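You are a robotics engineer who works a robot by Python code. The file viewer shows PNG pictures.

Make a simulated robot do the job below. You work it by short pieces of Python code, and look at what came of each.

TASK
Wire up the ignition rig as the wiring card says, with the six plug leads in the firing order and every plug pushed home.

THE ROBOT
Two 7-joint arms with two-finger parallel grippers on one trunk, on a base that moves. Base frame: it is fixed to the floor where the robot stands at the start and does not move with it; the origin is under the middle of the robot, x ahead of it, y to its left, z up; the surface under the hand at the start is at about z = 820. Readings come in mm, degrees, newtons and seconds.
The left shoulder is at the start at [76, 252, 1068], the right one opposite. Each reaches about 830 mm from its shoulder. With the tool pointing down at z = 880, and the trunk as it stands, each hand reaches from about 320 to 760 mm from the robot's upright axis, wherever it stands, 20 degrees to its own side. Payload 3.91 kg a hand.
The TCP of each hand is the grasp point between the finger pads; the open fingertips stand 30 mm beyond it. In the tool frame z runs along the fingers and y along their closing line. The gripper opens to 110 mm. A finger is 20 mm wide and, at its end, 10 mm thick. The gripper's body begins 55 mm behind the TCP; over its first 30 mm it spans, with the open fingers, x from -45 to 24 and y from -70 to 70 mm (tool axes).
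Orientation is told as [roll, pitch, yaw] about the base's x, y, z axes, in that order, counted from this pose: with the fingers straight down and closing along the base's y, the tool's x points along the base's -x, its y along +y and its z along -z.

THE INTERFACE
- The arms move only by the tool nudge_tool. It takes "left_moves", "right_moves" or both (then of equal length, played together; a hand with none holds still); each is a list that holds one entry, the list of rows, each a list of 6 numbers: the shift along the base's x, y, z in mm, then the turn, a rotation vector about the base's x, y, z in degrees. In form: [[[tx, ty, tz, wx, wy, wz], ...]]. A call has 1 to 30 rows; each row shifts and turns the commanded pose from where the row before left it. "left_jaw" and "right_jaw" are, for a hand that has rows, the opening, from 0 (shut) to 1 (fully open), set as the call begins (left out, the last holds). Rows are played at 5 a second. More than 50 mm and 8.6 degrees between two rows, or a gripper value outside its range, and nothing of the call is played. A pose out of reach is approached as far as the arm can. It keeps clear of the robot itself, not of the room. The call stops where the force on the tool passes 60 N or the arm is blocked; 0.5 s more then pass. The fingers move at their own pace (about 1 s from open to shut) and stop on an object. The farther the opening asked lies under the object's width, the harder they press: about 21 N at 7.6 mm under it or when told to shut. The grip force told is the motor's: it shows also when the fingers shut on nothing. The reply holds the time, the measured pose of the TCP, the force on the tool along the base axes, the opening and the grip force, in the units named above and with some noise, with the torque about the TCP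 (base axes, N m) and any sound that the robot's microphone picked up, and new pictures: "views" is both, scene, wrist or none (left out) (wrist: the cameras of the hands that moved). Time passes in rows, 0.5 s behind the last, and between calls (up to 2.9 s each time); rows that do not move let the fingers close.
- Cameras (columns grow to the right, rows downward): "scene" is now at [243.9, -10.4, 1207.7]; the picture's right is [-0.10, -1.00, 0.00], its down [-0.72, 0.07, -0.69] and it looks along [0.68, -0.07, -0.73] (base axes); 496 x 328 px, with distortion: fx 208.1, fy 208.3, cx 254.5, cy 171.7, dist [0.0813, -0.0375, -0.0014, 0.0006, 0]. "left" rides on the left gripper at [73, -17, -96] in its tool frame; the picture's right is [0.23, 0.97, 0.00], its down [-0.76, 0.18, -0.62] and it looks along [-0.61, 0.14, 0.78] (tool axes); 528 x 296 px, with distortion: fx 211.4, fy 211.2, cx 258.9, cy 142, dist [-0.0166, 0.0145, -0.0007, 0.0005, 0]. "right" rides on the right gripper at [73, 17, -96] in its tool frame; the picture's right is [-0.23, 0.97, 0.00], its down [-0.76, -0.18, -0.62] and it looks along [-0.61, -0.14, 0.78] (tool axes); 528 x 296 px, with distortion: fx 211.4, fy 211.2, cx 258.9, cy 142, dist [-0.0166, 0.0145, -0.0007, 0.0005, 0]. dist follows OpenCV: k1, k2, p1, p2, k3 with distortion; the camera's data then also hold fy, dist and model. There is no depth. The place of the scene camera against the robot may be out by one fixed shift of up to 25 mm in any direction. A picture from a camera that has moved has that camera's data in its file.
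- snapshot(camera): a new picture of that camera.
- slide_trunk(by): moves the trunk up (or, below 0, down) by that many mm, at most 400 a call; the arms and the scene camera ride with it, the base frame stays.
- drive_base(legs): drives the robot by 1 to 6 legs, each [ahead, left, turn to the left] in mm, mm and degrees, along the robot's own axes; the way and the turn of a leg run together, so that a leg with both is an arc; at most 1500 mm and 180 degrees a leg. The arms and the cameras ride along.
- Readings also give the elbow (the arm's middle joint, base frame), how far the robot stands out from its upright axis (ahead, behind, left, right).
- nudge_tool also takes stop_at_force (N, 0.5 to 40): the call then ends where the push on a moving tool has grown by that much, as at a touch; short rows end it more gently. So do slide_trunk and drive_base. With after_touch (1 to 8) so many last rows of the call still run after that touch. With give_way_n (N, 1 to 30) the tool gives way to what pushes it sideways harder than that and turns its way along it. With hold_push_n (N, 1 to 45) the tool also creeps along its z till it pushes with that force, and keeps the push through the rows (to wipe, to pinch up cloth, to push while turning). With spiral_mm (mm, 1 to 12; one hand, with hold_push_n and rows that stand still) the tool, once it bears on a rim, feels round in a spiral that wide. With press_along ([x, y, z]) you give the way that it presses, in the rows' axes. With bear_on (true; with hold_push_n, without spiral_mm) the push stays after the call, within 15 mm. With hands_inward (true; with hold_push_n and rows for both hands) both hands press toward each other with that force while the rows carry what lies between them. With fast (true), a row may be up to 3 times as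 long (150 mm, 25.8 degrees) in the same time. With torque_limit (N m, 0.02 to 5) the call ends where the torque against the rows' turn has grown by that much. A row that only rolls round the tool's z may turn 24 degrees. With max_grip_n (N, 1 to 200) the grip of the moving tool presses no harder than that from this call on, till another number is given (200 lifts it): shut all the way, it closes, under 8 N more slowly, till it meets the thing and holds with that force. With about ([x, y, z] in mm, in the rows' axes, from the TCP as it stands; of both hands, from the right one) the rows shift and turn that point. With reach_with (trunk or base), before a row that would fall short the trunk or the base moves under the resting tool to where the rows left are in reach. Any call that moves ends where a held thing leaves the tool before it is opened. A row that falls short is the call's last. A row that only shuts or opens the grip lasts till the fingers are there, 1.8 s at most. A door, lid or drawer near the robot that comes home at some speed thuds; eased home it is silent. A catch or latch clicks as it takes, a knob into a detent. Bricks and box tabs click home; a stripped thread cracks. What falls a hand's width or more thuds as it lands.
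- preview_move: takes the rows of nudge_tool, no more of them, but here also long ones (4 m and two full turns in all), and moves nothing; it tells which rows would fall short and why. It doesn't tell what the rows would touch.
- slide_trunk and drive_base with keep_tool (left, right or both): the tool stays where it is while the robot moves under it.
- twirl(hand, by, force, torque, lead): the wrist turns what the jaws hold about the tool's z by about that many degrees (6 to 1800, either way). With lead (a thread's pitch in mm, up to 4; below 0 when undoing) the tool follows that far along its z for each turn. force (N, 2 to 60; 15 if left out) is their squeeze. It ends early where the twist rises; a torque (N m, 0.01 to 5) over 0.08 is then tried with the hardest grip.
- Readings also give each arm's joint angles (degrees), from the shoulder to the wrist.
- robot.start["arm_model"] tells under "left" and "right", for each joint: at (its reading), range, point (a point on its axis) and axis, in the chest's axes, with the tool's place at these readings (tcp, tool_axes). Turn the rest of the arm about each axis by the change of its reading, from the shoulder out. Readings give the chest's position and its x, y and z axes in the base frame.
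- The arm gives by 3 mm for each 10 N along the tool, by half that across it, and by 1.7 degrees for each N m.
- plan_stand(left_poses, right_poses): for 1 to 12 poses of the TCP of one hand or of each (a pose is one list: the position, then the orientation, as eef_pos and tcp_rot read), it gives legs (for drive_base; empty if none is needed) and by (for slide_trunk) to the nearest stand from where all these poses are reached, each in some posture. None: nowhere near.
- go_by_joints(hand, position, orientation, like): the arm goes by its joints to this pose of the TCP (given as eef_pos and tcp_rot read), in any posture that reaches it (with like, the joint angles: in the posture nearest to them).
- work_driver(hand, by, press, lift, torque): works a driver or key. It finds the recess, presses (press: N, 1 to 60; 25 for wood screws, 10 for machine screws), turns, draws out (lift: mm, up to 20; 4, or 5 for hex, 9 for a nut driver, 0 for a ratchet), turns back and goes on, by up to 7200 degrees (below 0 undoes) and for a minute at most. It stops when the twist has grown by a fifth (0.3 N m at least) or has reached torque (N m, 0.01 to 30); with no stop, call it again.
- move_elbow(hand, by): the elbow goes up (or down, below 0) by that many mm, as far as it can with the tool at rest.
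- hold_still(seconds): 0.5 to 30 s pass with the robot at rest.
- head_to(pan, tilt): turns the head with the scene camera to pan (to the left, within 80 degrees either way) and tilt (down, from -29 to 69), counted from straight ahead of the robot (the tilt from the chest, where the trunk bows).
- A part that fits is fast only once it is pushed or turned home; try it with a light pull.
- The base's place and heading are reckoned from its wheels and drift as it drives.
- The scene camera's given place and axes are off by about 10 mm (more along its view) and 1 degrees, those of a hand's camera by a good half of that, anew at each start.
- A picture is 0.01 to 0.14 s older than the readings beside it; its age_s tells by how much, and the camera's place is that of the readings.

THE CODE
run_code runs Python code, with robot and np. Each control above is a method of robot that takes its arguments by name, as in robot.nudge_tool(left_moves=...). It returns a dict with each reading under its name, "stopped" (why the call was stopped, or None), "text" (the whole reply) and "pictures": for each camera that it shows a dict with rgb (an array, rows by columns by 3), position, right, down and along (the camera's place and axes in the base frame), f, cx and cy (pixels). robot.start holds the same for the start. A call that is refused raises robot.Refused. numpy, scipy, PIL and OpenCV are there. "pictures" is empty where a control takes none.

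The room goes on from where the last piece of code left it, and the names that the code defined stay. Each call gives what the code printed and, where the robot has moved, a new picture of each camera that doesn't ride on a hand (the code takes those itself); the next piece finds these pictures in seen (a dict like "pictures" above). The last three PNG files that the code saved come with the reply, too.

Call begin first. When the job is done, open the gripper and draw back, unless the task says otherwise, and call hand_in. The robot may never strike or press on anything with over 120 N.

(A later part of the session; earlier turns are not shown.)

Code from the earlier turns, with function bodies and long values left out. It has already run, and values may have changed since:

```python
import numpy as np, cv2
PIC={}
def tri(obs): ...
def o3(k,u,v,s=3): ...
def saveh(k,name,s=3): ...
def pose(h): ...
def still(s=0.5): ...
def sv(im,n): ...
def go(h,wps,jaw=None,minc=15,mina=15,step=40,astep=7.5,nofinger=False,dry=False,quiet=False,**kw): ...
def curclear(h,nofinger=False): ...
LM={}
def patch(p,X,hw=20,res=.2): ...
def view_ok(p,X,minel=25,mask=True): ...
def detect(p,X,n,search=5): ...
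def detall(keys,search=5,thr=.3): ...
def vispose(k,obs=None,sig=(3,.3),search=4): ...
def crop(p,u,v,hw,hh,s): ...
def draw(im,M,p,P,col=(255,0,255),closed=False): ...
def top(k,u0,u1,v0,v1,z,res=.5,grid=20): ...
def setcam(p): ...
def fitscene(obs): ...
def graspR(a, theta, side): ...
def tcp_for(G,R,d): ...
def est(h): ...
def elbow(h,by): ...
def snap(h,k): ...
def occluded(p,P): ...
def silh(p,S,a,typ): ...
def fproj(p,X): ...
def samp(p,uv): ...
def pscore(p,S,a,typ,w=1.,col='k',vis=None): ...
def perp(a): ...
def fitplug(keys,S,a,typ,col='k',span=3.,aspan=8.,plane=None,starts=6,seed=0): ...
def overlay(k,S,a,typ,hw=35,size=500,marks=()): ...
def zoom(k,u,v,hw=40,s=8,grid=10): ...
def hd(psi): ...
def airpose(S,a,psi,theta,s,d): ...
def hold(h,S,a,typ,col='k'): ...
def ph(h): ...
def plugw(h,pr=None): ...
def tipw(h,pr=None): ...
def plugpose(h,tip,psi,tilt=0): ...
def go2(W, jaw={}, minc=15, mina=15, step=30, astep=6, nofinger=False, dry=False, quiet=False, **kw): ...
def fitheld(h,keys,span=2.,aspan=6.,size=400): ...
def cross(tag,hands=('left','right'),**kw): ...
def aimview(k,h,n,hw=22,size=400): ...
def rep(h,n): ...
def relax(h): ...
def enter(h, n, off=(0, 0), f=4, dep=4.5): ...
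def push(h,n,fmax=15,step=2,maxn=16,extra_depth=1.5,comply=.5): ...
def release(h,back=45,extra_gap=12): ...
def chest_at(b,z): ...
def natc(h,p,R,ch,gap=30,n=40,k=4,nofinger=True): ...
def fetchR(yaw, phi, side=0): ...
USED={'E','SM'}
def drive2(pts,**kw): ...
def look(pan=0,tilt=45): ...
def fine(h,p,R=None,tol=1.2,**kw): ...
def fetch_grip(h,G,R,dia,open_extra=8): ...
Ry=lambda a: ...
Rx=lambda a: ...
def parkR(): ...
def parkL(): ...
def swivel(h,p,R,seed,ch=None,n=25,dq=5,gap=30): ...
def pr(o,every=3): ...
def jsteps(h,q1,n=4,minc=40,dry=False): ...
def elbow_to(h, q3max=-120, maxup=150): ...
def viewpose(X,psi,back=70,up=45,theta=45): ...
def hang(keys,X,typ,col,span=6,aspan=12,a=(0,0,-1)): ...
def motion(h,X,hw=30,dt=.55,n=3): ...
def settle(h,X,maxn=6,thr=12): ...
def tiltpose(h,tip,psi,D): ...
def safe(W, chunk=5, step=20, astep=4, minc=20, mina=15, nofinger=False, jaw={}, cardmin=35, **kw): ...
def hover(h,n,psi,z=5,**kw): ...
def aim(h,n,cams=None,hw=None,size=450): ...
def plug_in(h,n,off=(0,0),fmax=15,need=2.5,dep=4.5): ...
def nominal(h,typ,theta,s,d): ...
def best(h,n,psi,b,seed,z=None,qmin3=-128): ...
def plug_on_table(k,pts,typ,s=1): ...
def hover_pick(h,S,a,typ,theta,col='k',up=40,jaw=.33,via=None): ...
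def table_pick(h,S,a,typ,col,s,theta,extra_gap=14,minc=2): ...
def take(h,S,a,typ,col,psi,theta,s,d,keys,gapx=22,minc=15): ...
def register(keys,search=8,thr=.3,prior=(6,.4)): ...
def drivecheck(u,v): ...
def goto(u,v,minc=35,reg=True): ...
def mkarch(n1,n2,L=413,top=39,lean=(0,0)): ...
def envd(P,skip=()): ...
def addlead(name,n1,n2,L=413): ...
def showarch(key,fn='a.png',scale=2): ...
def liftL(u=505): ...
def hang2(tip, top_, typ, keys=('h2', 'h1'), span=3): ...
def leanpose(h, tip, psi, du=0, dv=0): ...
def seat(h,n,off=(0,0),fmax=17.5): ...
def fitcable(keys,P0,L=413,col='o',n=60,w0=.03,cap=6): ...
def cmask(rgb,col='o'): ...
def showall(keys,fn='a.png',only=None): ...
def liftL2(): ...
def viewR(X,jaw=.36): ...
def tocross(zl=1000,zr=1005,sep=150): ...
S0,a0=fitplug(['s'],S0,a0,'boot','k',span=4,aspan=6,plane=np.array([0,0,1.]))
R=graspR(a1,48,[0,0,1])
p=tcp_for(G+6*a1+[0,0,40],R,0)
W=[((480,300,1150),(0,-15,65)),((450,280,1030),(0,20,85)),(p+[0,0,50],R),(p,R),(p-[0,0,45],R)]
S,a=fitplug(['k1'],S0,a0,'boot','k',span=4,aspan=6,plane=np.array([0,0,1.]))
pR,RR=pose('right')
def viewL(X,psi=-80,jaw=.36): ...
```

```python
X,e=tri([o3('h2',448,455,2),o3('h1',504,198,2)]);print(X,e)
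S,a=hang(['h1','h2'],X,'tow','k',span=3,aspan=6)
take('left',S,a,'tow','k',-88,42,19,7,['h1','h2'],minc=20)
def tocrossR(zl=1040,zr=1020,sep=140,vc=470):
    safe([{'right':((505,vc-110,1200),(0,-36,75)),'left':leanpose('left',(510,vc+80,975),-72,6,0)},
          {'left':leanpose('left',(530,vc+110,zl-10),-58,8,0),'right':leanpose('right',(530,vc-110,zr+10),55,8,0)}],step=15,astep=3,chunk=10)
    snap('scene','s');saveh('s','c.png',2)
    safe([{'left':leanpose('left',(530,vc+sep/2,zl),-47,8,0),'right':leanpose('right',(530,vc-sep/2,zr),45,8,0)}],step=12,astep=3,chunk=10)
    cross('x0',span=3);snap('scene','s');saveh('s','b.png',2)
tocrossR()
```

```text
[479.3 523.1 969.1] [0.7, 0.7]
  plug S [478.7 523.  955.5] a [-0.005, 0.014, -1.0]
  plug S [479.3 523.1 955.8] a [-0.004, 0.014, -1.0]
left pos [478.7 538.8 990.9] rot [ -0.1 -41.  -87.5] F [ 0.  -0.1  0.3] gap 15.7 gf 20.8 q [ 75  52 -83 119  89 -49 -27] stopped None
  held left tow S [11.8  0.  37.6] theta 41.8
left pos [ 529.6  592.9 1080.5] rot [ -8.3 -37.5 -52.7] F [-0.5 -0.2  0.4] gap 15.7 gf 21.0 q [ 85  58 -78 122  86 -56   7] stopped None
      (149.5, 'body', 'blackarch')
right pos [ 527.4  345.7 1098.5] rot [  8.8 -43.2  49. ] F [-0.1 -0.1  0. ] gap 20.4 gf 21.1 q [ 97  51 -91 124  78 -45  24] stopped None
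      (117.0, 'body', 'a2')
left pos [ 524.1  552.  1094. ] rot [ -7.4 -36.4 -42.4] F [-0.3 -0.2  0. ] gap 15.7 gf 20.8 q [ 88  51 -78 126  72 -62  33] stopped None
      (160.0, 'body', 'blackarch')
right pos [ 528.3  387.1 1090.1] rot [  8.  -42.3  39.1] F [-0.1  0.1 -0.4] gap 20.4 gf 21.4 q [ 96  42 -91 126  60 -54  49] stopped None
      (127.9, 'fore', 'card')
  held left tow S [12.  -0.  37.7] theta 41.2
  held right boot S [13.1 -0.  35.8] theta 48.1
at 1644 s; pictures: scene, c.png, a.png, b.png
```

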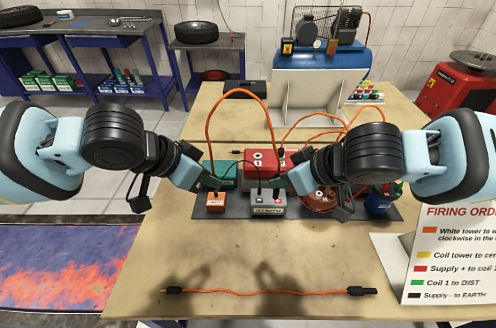

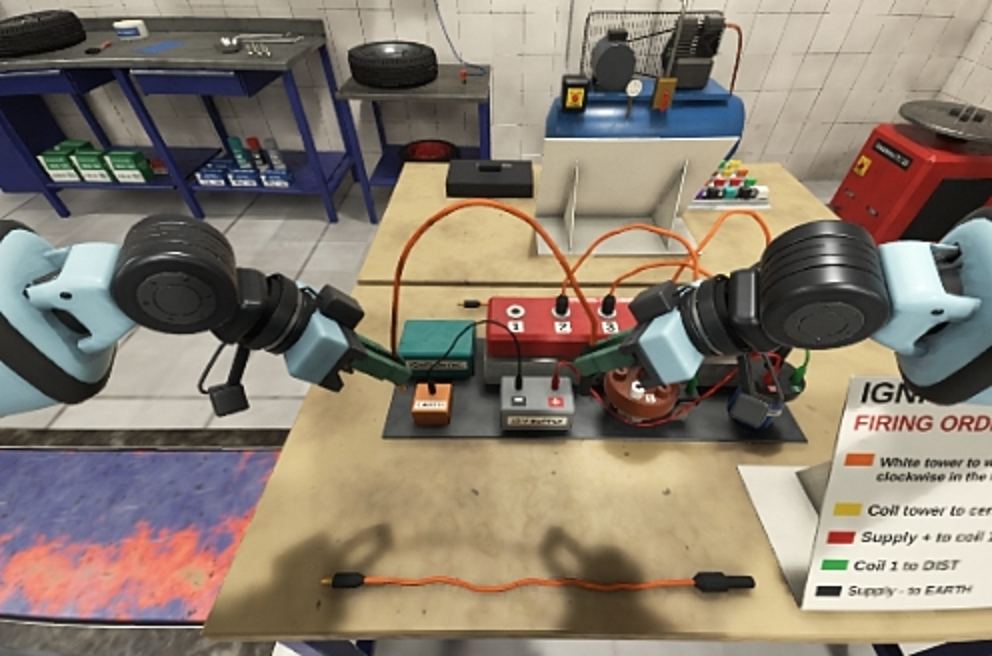

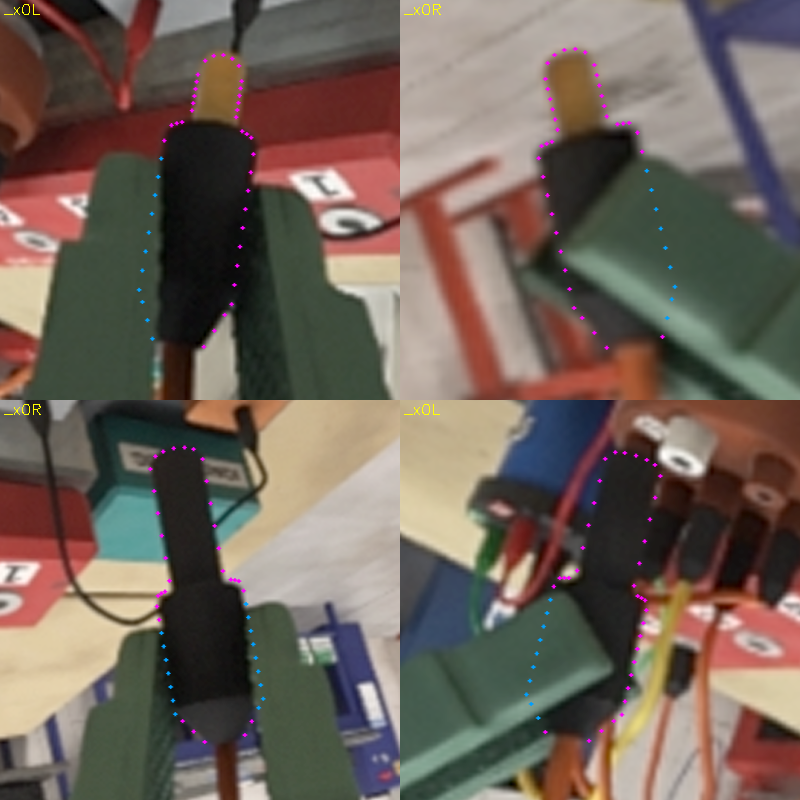

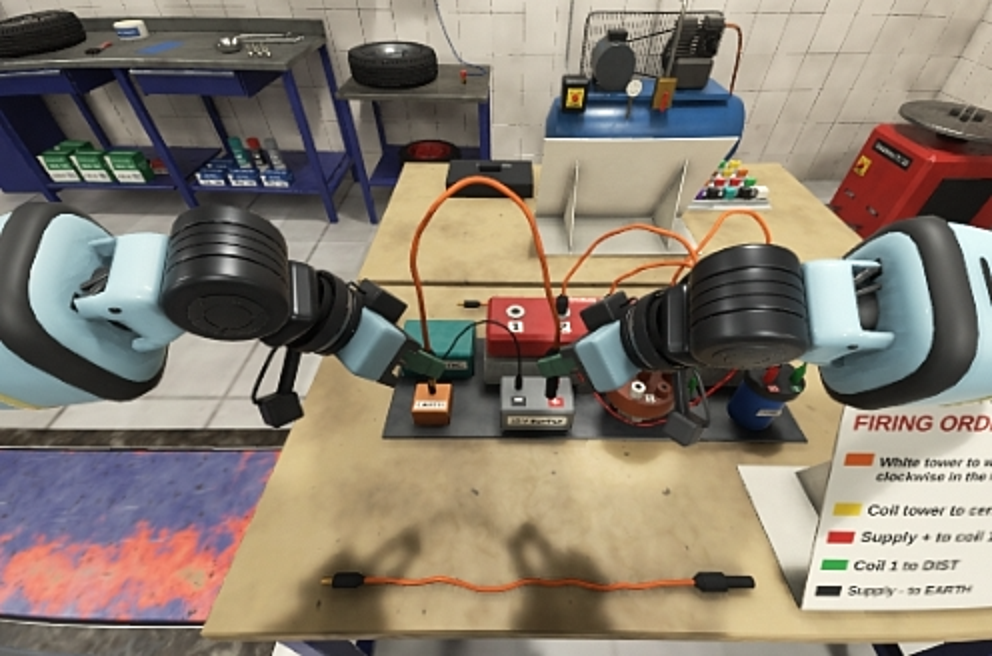

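```python
safe([{'left':plugpose('left',(535,575,1175),-40),'right':plugpose('right',(575,385,1185),70)}],step=20,astep=4,chunk=8)
goto(250,200,minc=25)
saveh('s','a.png',2)
def dryR(W,**k):return go('right',W,dry=True,nofinger=False,step=15,astep=3,**k)
W=[plugpose('right',(790,190,1185),100),plugpose('right',(830,215,1150),112),plugpose('right',(830,215,975),112),plugpose('right',LM['W4']+[0,0,10],115)]
for i in range(1,5):dryR(W[:i])
```

```text
left pos [ 524.4  584.7 1227.6] rot [ -0.1 -41.  -39.8] F [-0.8  0.1  0.7] gap 15.8 gf 21.3 q [103  54 -71 129  82 -73  38] stopped None
      (286.9, 'body', 'blackarch')
right pos [ 568.6  369.3 1254. ] rot [  0.6 -48.5  69.7] F [ 0.3 -0.2 -1.9] gap 20.4 gf 21.0 q [106  44 -78 107 106 -57  -6] stopped None
      (170.9, 'body', 'a2')
  drive clear (71.3, 'finger', 'a6', 'right')
base [241.4 199.5  -0.6] None
register [0.05, -1.02, 1.55] n {'s': 3} pic corr [[-0.0, 0.1, -0.0]] base [240.5 200.9  -0.6]
  sim right {'clear': (69.6, 'finger', 'a6'), 'arms': (148.5, 'finger', 'finger'), 'err': 0.0, 'mg': 33, 'q': array([103,  18, -72,  59, 124, -82, -56])}
  sim right {'clear': (69.6, 'finger', 'a6'), 'arms': (148.5, 'finger', 'finger'), 'err': 12.8, 'mg': 10, 'q': array([105,  -6, -72,  12, 123, -99, -86])}
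  sim right {'clear': (24.9, 'fore', 'a6'), 'arms': (148.5, 'finger', 'finger'), 'err': 12.8, 'mg': 10, 'q': array([ 90,  -6, -72,  12, 118, -90, -98])}
  sim right {'clear': (5.0, 'body', 'a6'), 'arms': (148.5, 'finger', 'finger'), 'err': 12.8, 'mg': 10, 'q': array([ 82,  12, -73,  49, 117, -83, -84])}
at 1651 s; pictures: scene, a.png
```

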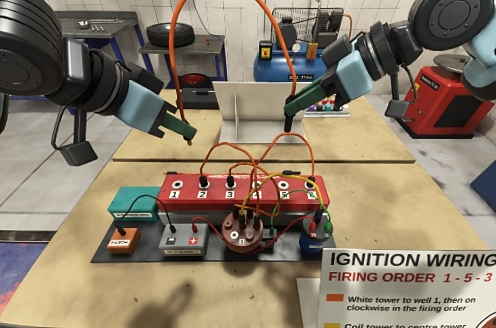

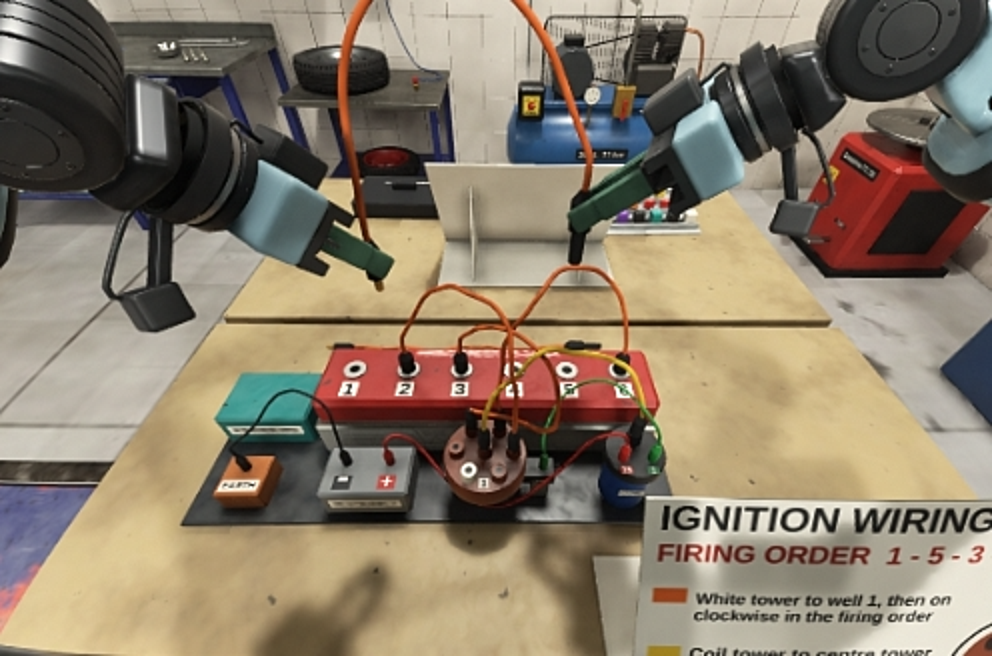

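```python
goto(258,200,minc=25)
for (u,v,ps) in [(815,185,108),(820,170,105),(810,199,112)]:
    W=[plugpose('right',(u-15,v-20,1180),100),plugpose('right',(u,v,1120),ps),plugpose('right',(u,v,975),ps),plugpose('right',LM['W4']+[0,0,10],117),plugpose('right',LM['W4']+[0,0,-35],117)]
    print(u,v,ps)
    for i in (3,5):go('right',W[:i],dry=True,nofinger=True,step=15,astep=3)
go('left',[plugpose('left',(625,260,1130),-25),plugpose('left',(600,222,1000),-15),plugpose('left',LM['T4']+[0,0,-16],-15)],dry=True,nofinger=True,step=15,astep=3)
```

```text
drive clear (72.1, 'finger', 'a6', 'right')
base [261.7 200.5  -0.7] None
register [0.03, -0.01, -0.24] n {'s': 3} pic corr [[-0.0, -0.0, 0.1]] base [261.7 200.2  -0.6]
815 185 108
  sim right {'clear': (7.2, 'body', 'a6'), 'arms': (154.4, 'finger', 'finger'), 'err': 0.3, 'mg': 28, 'q': array([ 85,  14, -76,  49, 120, -79, -80])}
  sim right {'clear': (1.1, 'body', 'a6'), 'arms': (154.4, 'finger', 'finger'), 'err': 0.4, 'mg': 28, 'q': array([ 80,  12, -78,  50, 119, -79, -88])}
820 170 105
  sim right {'clear': (9.0, 'body', 'a6'), 'arms': (155.9, 'finger', 'finger'), 'err': 0.3, 'mg': 30, 'q': array([ 85,  17, -76,  52, 120, -77, -78])}
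  sim right {'clear': (0.9, 'body', 'a6'), 'arms': (155.9, 'finger', 'finger'), 'err': 0.4, 'mg': 30, 'q': array([ 80,  12, -78,  50, 119, -79, -88])}
810 199 112
  sim right {'clear': (8.8, 'body', 'a6'), 'arms': (149.0, 'finger', 'finger'), 'err': 0.3, 'mg': 25, 'q': array([ 86,  10, -76,  45, 120, -82, -84])}
  sim right {'clear': (1.8, 'body', 'a6'), 'arms': (149.0, 'finger', 'finger'), 'err': 0.4, 'mg': 25, 'q': array([ 80,  12, -78,  50, 119, -79, -88])}
  sim left {'clear': (49.3, 'body', 'ay'), 'arms': (134.9, 'finger', 'finger'), 'err': 0.4, 'mg': 1, 'q': array([  85,   21, -107,  133,   25,  -92,  102])}
at 1653 s; pictures: scene
```

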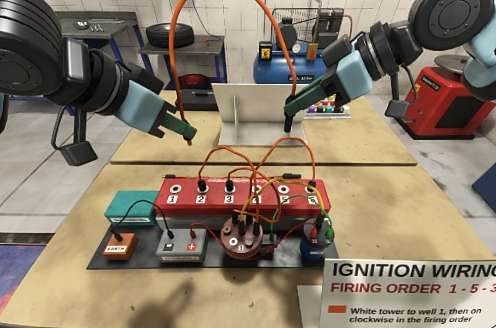

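```python
IGN={'a6','a3','a2','ay','ag'}
safe([{'left':plugpose('left',(655,290,1170),-32),'right':plugpose('right',(800,165,1180),100)}],step=15,astep=3,chunk=10)
go2([{'left':plugpose('left',(640,265,1140),-30),'right':plugpose('right',(815,190,1120),110)},{'left':plugpose('left',(625,255,1085),-28),'right':plugpose('right',(815,190,985),110)}],step=10,astep=3,stop_at_force=3,nofinger=True)
still();snap('scene','s');snap('left','aL');snap('right','aR')
saveh('s','a.png',2);saveh('aL','b.png',2);saveh('aR','c.png',2)
```

```text
left pos [ 641.9  299.1 1221.9] rot [  0.2 -41.3 -32.2] F [-0.9  0.3 -0.2] gap 15.8 gf 20.7 q [106  46 -73 136  74 -81  61] stopped None
      (240.2, 'body', 'card')
right pos [ 802.   147.  1248.5] rot [  0.  -48.1 100. ] F [ 0.4 -0.1 -0.2] gap 20.6 gf 21.2 q [101  22 -70  64 123 -83 -55] stopped None
      (117.0, 'upper', 'card')
left pos [ 610.3  263.  1136.8] rot [  0.1 -41.4 -28.1] F [ 0.1  0.  -0.1] gap 15.8 gf 20.6 q [ 98  37 -83 143  55 -86  79] stopped None
right pos [ 821.8  174.9 1055.1] rot [  0.4 -47.9 109.9] F [-0.2  0.4 -0.2] gap 20.6 gf 21.3 q [ 87  12 -75  46 120 -82 -82] stopped None
at 1665 s; pictures: scene, a.png, b.png, c.png
```

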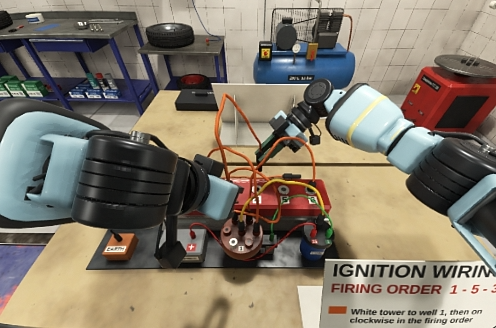

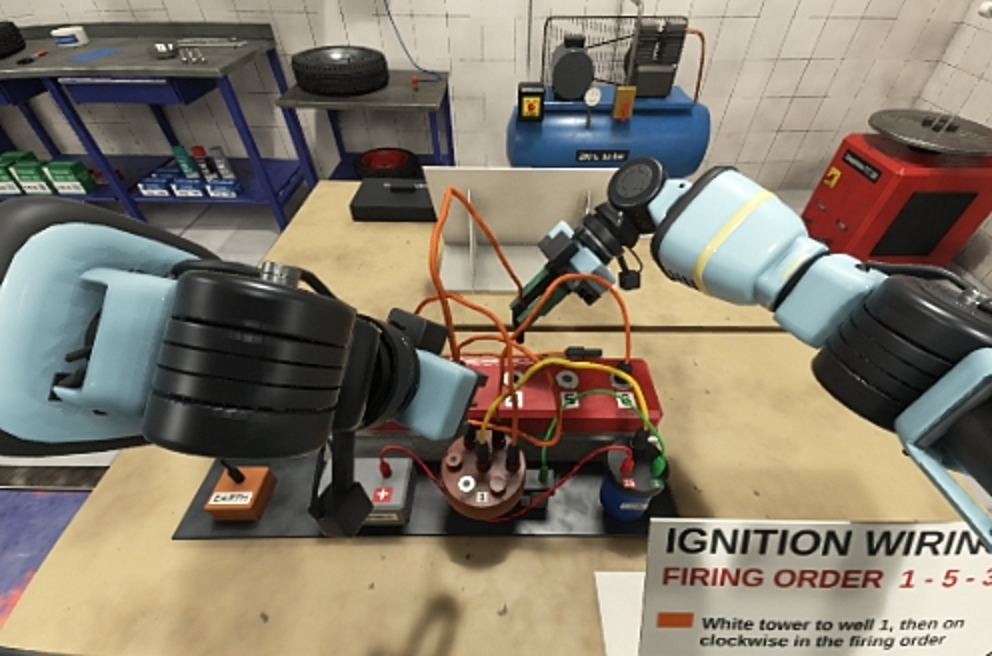

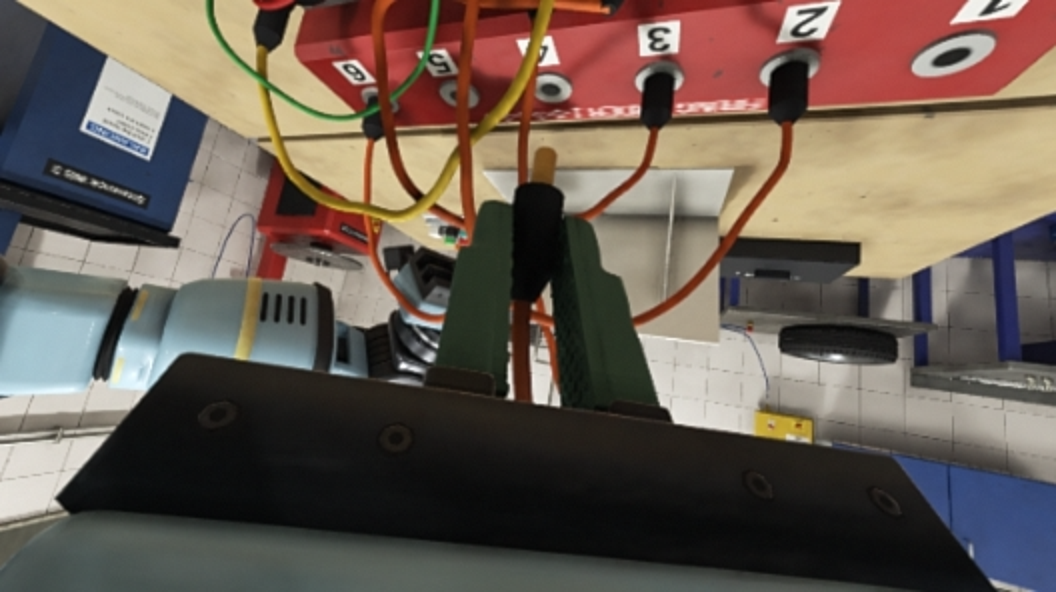

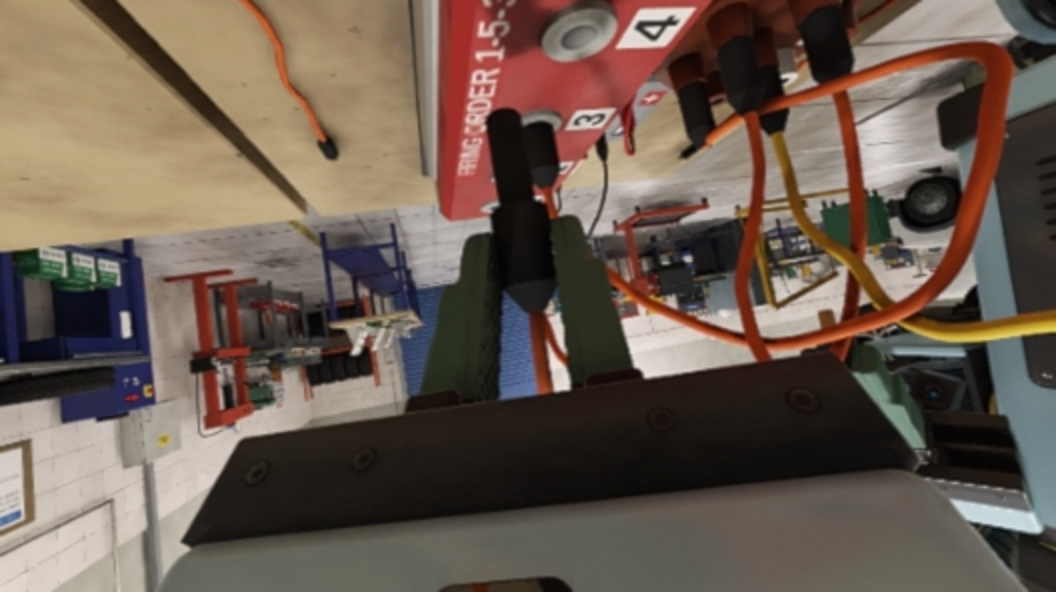

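```python
go('right',[plugpose('right',LM['W4']+[10,-3,14],116),plugpose('right',LM['W4']+[0,0,6],116)],step=8,astep=3,nofinger=True,minc=8,stop_at_force=3)
still();snap('scene','s');snap('left','aL');snap('right','aR');register(['aR','aL','s'],search=4)
fine('right',*plugpose('right',LM['W4']+[0,0,5],116));still();aim('right','W4');saveh('aS','b.png',2)
```

```text
right pos [ 780.9  183.1 1023.5] rot [ -0.4 -48.1 116. ] F [-0.  -0.3 -0.3] gap 20.6 gf 20.9 q [ 82  15 -75  56 118 -80 -82] stopped None
register [-0.06, 0.6, 0.95] n {'aR': 0, 'aL': 1, 's': 2} pic corr [[0.0, -0.0, 0.0], [0.1, 0.1, 0.2], [-0.4, -0.4, -0.2]] base [262.3 201.3  -0.7]
   own pic: tip- W4 [0.  1.4 4.4] F [ 1.  -0.5 -0.2]
at 1669 s; pictures: scene, a.png, b.png
```

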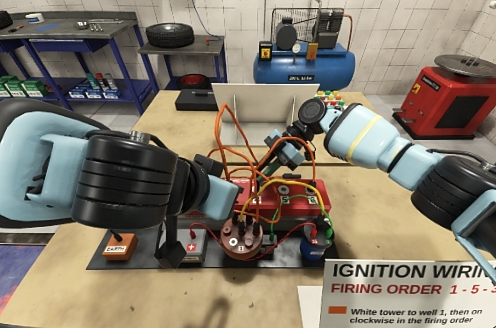

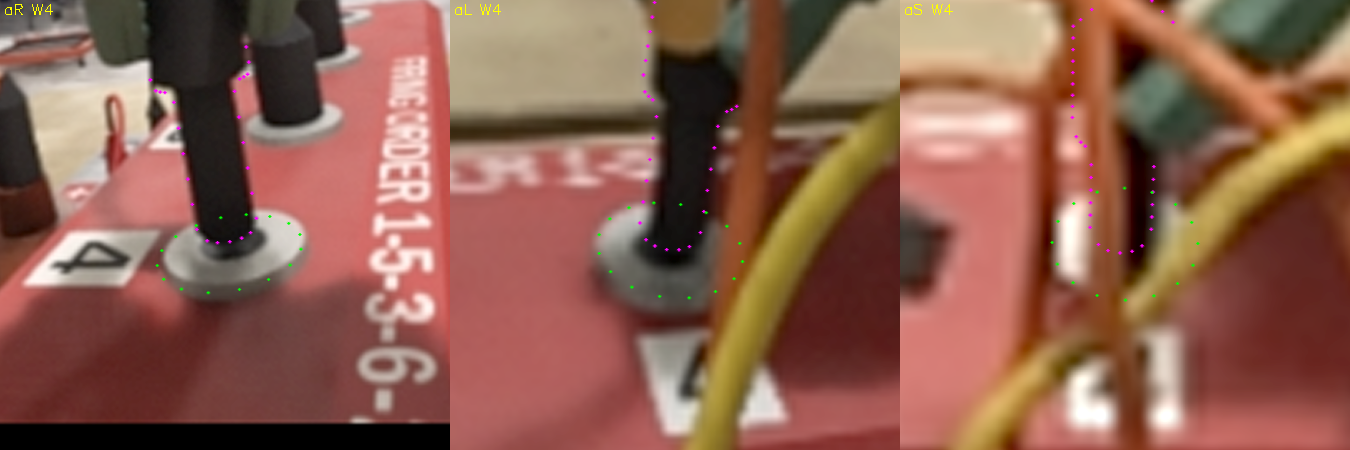

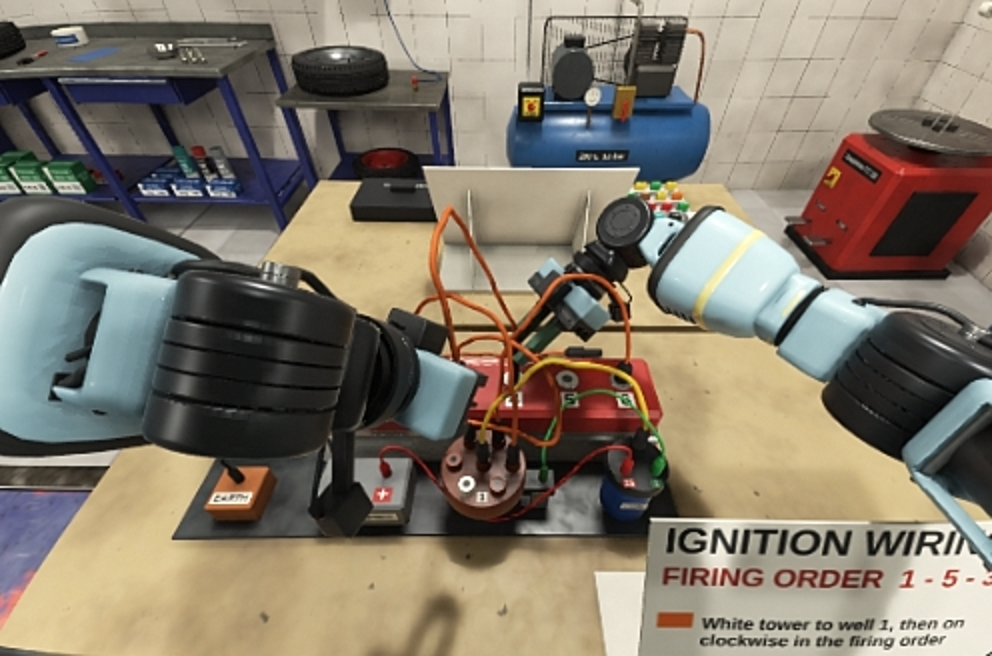

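```python
ok=seat('right','W4',(.6,1.1));aim('right','W4',cams=('right','left'))
if ok:relax('right');USED.add('W4')
snap('scene','s');saveh('s','b.png',2)
```

```text
tip- W4 [1.5 0.2 1.6] F [-0.5 -0.1 -0.3] gap 20.6
   tip- W4 [ 0.2  1.4 -5.9] F [0.3 1.9 0.8] gap 20.6
   tip- W4 [  0.6   1.5 -10.2] F [-0.5 -0.5  0. ] gap 20.6
   tip- W4 [ -0.2   0.2 -11.8] F [0.5 0.7 2.5] gap 20.6
   tip- W4 [  0.3   1.  -12.8] F [0.3 2.  5. ] gap 20.6
   tip- W4 [ -0.1   0.6 -16.7] F [0.5 0.5 3.8] gap 20.6
   tip- W4 [  0.4   1.6 -19.1] F [0.9 0.4 4.6] gap 20.6
   tip- W4 [ -0.3   0.8 -19.8] F [0.5 0.8 8.2] gap 20.6
   tip- W4 [  0.8   0.5 -20.4] F [-0.2 -1.1 12.4] gap 20.6
   tip- W4 [  0.7   0.4 -20.8] F [-1.1 -1.2 14.5] gap 20.6
   tip- W4 [  1.    1.6 -22.2] F [-0.9 -0.2 16.2] gap 20.6
   tip- W4 [  0.9   1.2 -25.9] F [-1.2  0.1 11.2] gap 20.6
   tip- W4 [  0.6   0.7 -28.4] F [-1.8  0.  11.4] gap 20.6
   tip- W4 [  0.7   0.8 -29.9] F [-1.3 -0.6 11.3] gap 20.6
   tip- W4 [  0.5   0.4 -31. ] F [-1.3  2.3 12.2] gap 20.6
   >> heard: snap
   tip- W4 [  0.5   1.6 -33.2] F [-0.3  0.8 10.9] gap 20.6
   tip- W4 [  1.2   1.1 -34.7] F [-0.1  1.8 14.1] gap 20.6
   tip- W4 [  0.9   1.3 -34.8] F [-0.5 -0.4 16.2] gap 20.6
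snap True (9.2, 'upper', 'card')
   own pic: tip- W4 [  1.4   1.5 -35.7] F [-0.5 -0.4 16.2]
   relaxed F [-0.5  2.1  3.1]
at 1693 s; pictures: scene, a.png, b.png
```

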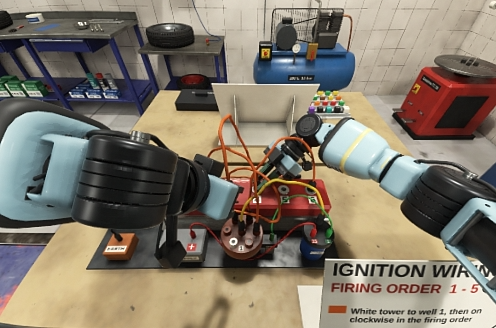

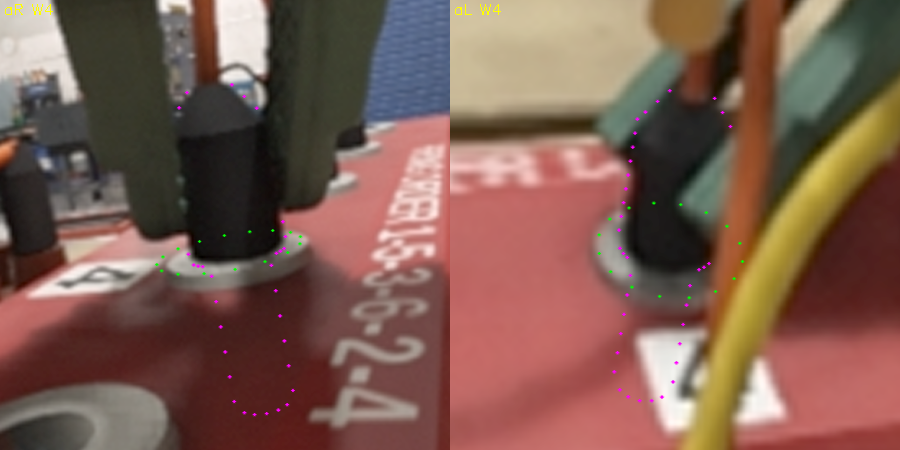

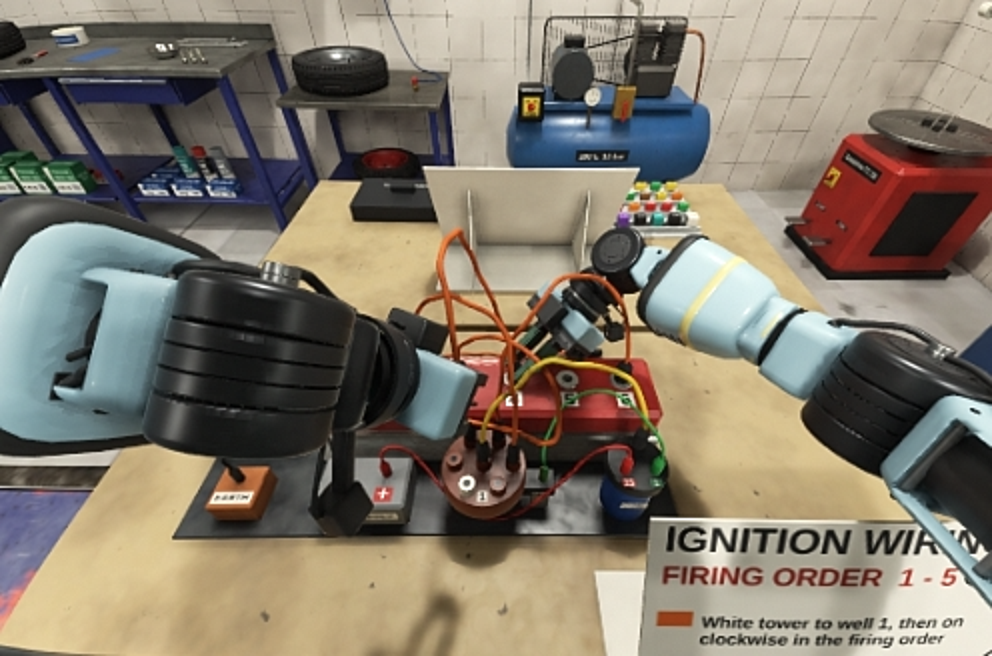

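```python
release('right',back=45,extra_gap=14);print(curclear('right',True))
elbow('right',35)
pR,RR=pose('right')
go('right',[(pR+[30,-10,25],(0,-48,110)),((835,130,1240),(0,-48,100))],step=10,astep=3,stop_at_force=3,minc=8,nofinger=True);print(curclear('right'))
still();snap('scene','s');saveh('s','a.png',2)
for ps in (-5,-15,-25):
    go('left',[plugpose('left',(615,238,1030),ps),plugpose('left',(608,222,975),ps),plugpose('left',LM['T4']+[0,0,-16],ps)],dry=True,nofinger=True,step=15,astep=3)
```

```text
relaxed F [-0.4  1.   2.7]
right pos [ 796.3  153.  1011.1] rot [  0.5 -48.3 115.7] F [0.  0.6 0.2] gap 34.6 gf 0.0 q [ 82  15 -76  49 120 -83 -89] stopped None
(26.8, 'upper', 'card')
right pos [ 796.5  153.3 1011. ] rot [  0.4 -48.3 115.7] F [ 0.3 -0.  -0.1] gap 34.6 gf 0.2 q [ 90  15 -96  48 139 -77 -94] stopped None
   elbow [ 593.1 -113.1 1201.2] (35.5, 'finger', 'cover')
right pos [ 835.5  130.4 1239.6] rot [  0.  -47.8 100.3] F [-0.1 -0.1  0. ] gap 34.6 gf 0.0 q [109  19 -88  50 139 -82 -69] stopped None
(140.6, 'upper', 'card')
  sim left {'clear': (64.9, 'body', 'card'), 'arms': (223.4, 'finger', 'finger'), 'err': 0.5, 'mg': 1, 'q': array([  83,   17, -106,  130,   27, -101,  110])}
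  sim left {'clear': (75.4, 'body', 'pTC'), 'arms': (225.5, 'finger', 'finger'), 'err': 0.8, 'mg': 1, 'q': array([  82,   22, -105,  133,   24,  -93,  100])}
  sim left {'clear': (71.7, 'body', 'pTC'), 'arms': (226.3, 'body', 'finger'), 'err': 1.4, 'mg': 1, 'q': array([  81,   27, -104,  135,   22,  -85,   89])}
at 1711 s; pictures: scene, a.png
```

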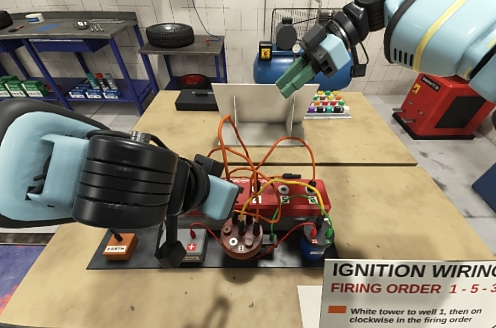

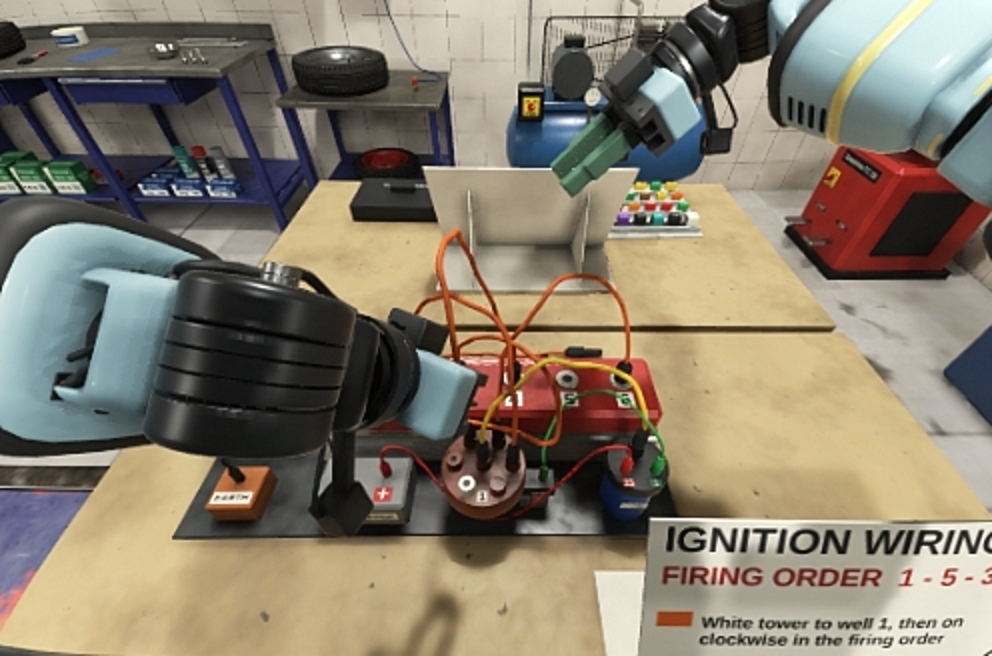

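```python
go('left',[plugpose('left',(618,238,1030),-18),plugpose('left',(610,222,975),-15),plugpose('left',LM['T4']+[0,0,7],-15)],nofinger=True,step=10,astep=3,stop_at_force=3)
still();snap('scene','s');snap('left','aL');snap('right','aR');register(['aR','aL','s'],search=4)
fine('left',*plugpose('left',LM['T4']+[0,0,5],-15));still();aim('left','T4');saveh('aS','b.png',2);saveh('aL','c.png',2)
```

```text
left pos [597.8 225.6 997.8] rot [ -0.  -41.3 -15.2] F [ 0.1 -0.2  0.1] gap 15.9 gf 20.9 q [  84   22 -102  135   27  -95   99] stopped None
register [0.09, -0.34, -1.47] n {'aR': 0, 'aL': 2, 's': 2} pic corr [[-0.0, -0.0, 0.0], [-0.0, -0.1, -0.1], [0.1, 0.3, -0.0]] base [262.  199.8  -0.6]
   own pic: tip- T4 [-0.6 -1.1  4.4] F [ 0.2 -0.1  0.4]
at 1718 s; pictures: scene, a.png, b.png, c.png
```

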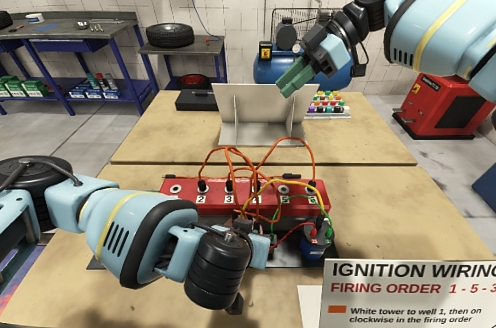

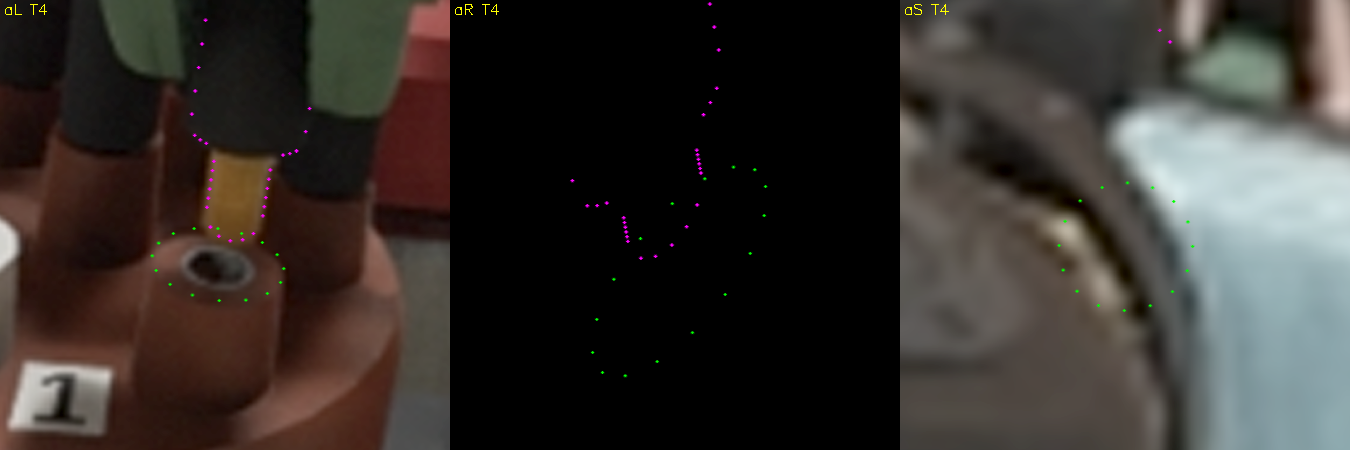

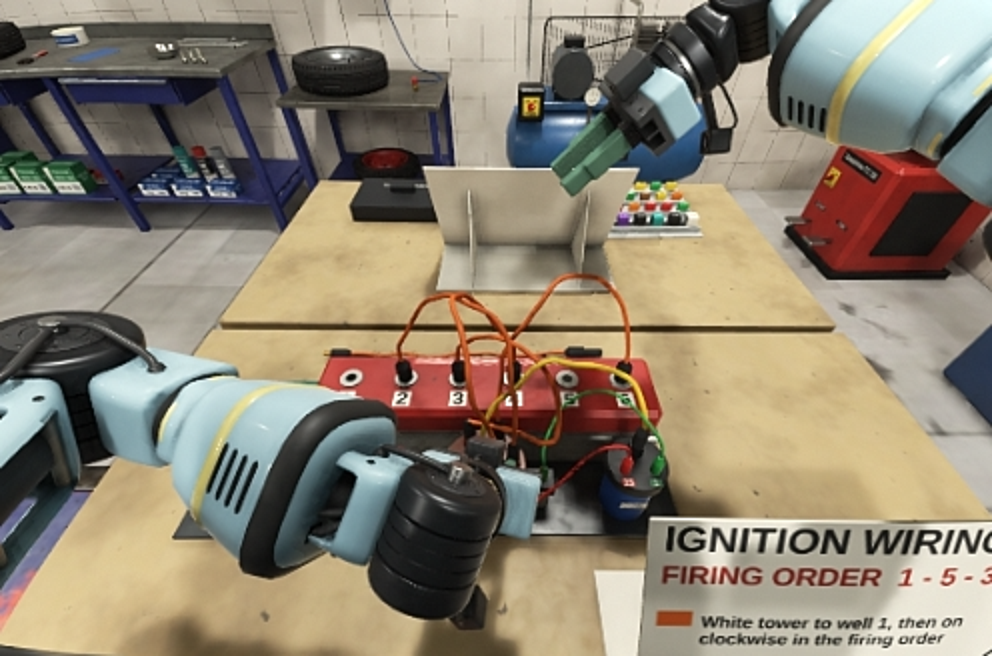

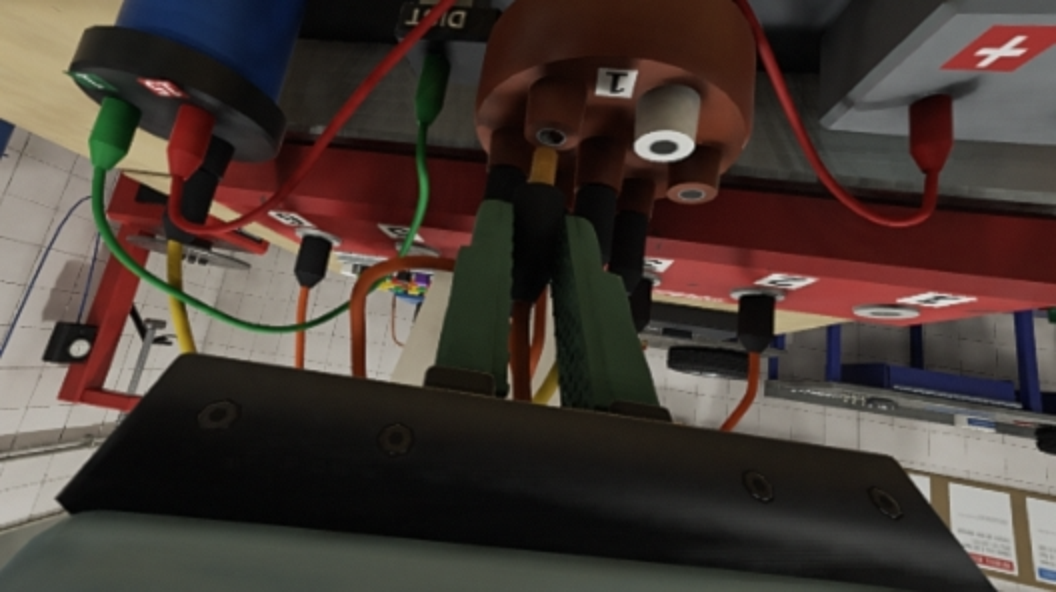

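```python
ok=seat('left','T4',(-.1,-.4));aim('left','T4',cams=('left',))
if ok:
    relax('left');USED.add('T4')
```

```text
tip- T4 [-0.2 -1.6  2.8] F [ 1.1 -1.1 -0.4] gap 15.9
   tip- T4 [ 0.4 -0.2 -4.8] F [3.3 0.2 3. ] gap 15.9
   tip- T4 [ 0.5  0.5 -5.3] F [2.5 0.8 4.8] gap 15.9
   tip- T4 [ 1.2  0.3 -8.7] F [0.6 0.4 6.8] gap 15.9
   tip- T4 [  0.1  -0.4 -11.1] F [1.2 1.7 8.8] gap 15.9
   tip- T4 [  1.   -0.1 -11.2] F [ 0.6  1.2 11.8] gap 15.9
   tip- T4 [  1.4   0.2 -11.7] F [ 0.   0.6 13.3] gap 15.9
   tip- T4 [  0.8  -0.3 -15.5] F [-0.3  2.9 11.5] gap 15.9
   >> heard: snap
   tip- T4 [  1.5  -0.2 -16.7] F [ 2.1  0.5 11.6] gap 15.9
   tip- T4 [  1.7  -0.2 -16.8] F [ 0.2  2.6 20. ] gap 15.9
snap True (74.6, 'body', 'pTC')
   own pic: tip- T4 [  0.9  -0.5 -16.3] F [ 0.2  2.6 20. ]
   relaxed F [ 4.2 -2.7  1.2]
at 1733 s; pictures: scene, a.png
```

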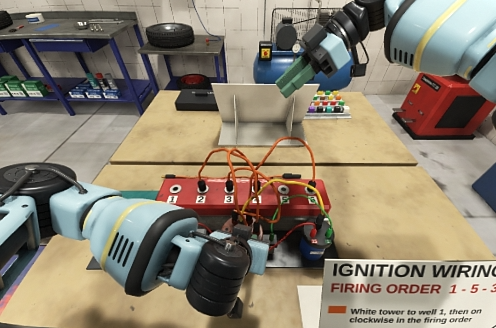

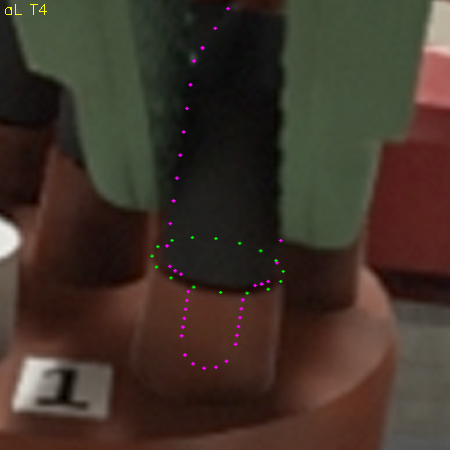

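```python
release('left',back=38,extra_gap=8)
go('right',[((800,60,1300),(0,-48,75))],step=20,astep=5)
snap('left','yL');snap('scene','s');saveh('s','b.png',2)
addlead('a4','T4','W4');IGN={'a4'}
drivecheck(170,200);drive2([(170,200)],stop_at_force=4)
pL,RL=pose('left')
safe([{'left':(pL+[40,90,60],(0,-38,-35))},{'left':parkL(),'right':parkR()}],step=25,astep=5,chunk=8)
IGN=set();still();snap('scene','c1');register(['c1'],search=10);saveh('c1','a.png',2)
```

```text
relaxed F [0.  0.  0.1]
left pos [ 574.6  229.  1005.7] rot [ -0.1 -41.1 -14.8] F [ 0.1  0.9 -0.2] gap 23.7 gf 0.0 q [  84   22 -102  139   27  -99  102] stopped None
right pos [ 800.2   60.6 1298.6] rot [ -0.4 -48.4  75.1] F [ 0.9 -0.1  0.3] gap 34.6 gf 0.1 q [121  41 -95  82 133 -62 -38] stopped None
  drive clear (15.7, 'finger', 'pT4', 'left')
base [168.5 202.5  -0.7] None
  sim left {'clear': (95.0, 'finger', 'pT4'), 'arms': (285.2, 'wrist', 'upper'), 'err': 7.6, 'mg': 1, 'q': array([ 102,   52, -103,  143,   48,  -64,   68])}
   >> left hand out of reach, approached as far as the arm can: row 3 (row 3: joint 4 at its end (1 is at the shoulder); short by 11.0 mm and 2.0 degrees)
left pos [ 502.3  275.7 1034.3] rot [  0.4 -39.3 -25.5] F [-0.2 -0.3 -0.2] gap 23.7 gf 0.0 q [ 90  37 -99 144  34 -84  86] stopped None
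Traceback (most recent call last):
  File "code203", line 7, in <module>
    safe([{'left':(pL+[40,90,60],(0,-38,-35))},{'left':parkL(),'right':parkR()}],step=25,astep=5,chunk=8)
    ~~~~^^^^^^^^^^^^^^^^^^^^^^^^^^^^^^^^^^^^^^^^^^^^^^^^^^^^^^^^^^^^^^^^^^^^^^^^^^^^^^^^^^^^^^^^^^^^^^^^^
  File "code89", line 18, in safe
    h=list(w)[0];r=go(h,[w[h]],jaw=jaw.get(h),step=step,astep=astep,minc=minc,mina=mina,nofinger=nofinger,quiet=True,**kw)
                   ~~^^^^^^^^^^^^^^^^^^^^^^^^^^^^^^^^^^^^^^^^^^^^^^^^^^^^^^^^^^^^^^^^^^^^^^^^^^^^^^^^^^^^^^^^^^^^^^^^^^^^^
  File "code17", line 75, in go
    if 'stop_at_force' not in kw and (np.linalg.norm(p-pe)>8 or Rot.from_matrix(R@Re.T).magnitude()>.07 or r['stopped']):st(h);raise Stop('fell short')
                                                                                                                               ^^^^^^^^^^^^^^^^^^^^^^^^
Stop: fell short
at 1743 s; pictures: scene, b.png
```

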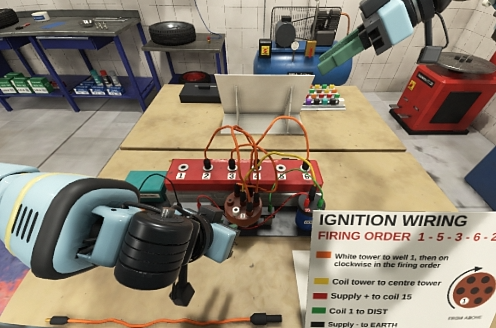

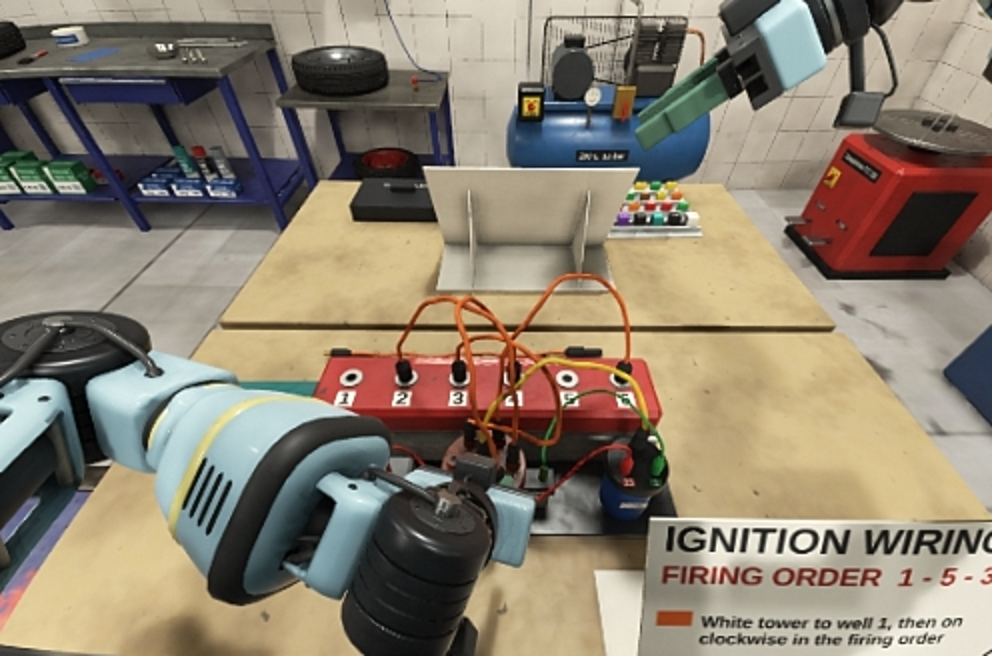

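```python
safe([{'left':((560,380,1100),(0,-35,-48))},{'left':parkL(),'right':parkR()}],step=25,astep=5,chunk=8)
IGN=set();still();snap('scene','c1');register(['c1'],search=10);saveh('c1','a.png',2)
goto(110,370);PIC['c2']=PIC['s'];saveh('s','b.png',2)
```

```text
sim left {'clear': (97.4, 'finger', 'blackarch'), 'arms': (304.1, 'body', 'finger'), 'err': 4.9, 'mg': 1, 'q': array([ 108,   65, -100,  134,   77,  -54,   26])}
left pos [ 668.9  570.9 1254.1] rot [  0.4 -50.  -30.3] F [ 0.4 -0.5 -0.4] gap 23.7 gf 0.0 q [120  78 -91 107  98 -56   1] stopped None
      (255.1, 'cam', 'blackarch')
right pos [ 667.5 -166.3 1302. ] rot [  0.  -50.   25.1] F [0.1 0.9 0.2] gap 34.6 gf 0.0 q [ 139   73 -107  106  100  -57    9] stopped None
      (200.1, 'cam', 'card')
register [-0.07, 0.26, 0.48] n {'c1': 3} pic corr [[0.0, 0.0, 0.1]] base [169.  203.   -0.8]
  drive clear (198.8, 'cam', 'card', 'right')
base [104.7 367.3  -0.6] None
register [-0.01, 0.1, 0.32] n {'s': 3} pic corr [[0.0, 0.0, -0.0]] base [104.7 367.9  -0.6]
at 1752 s; pictures: scene, a.png, b.png
```

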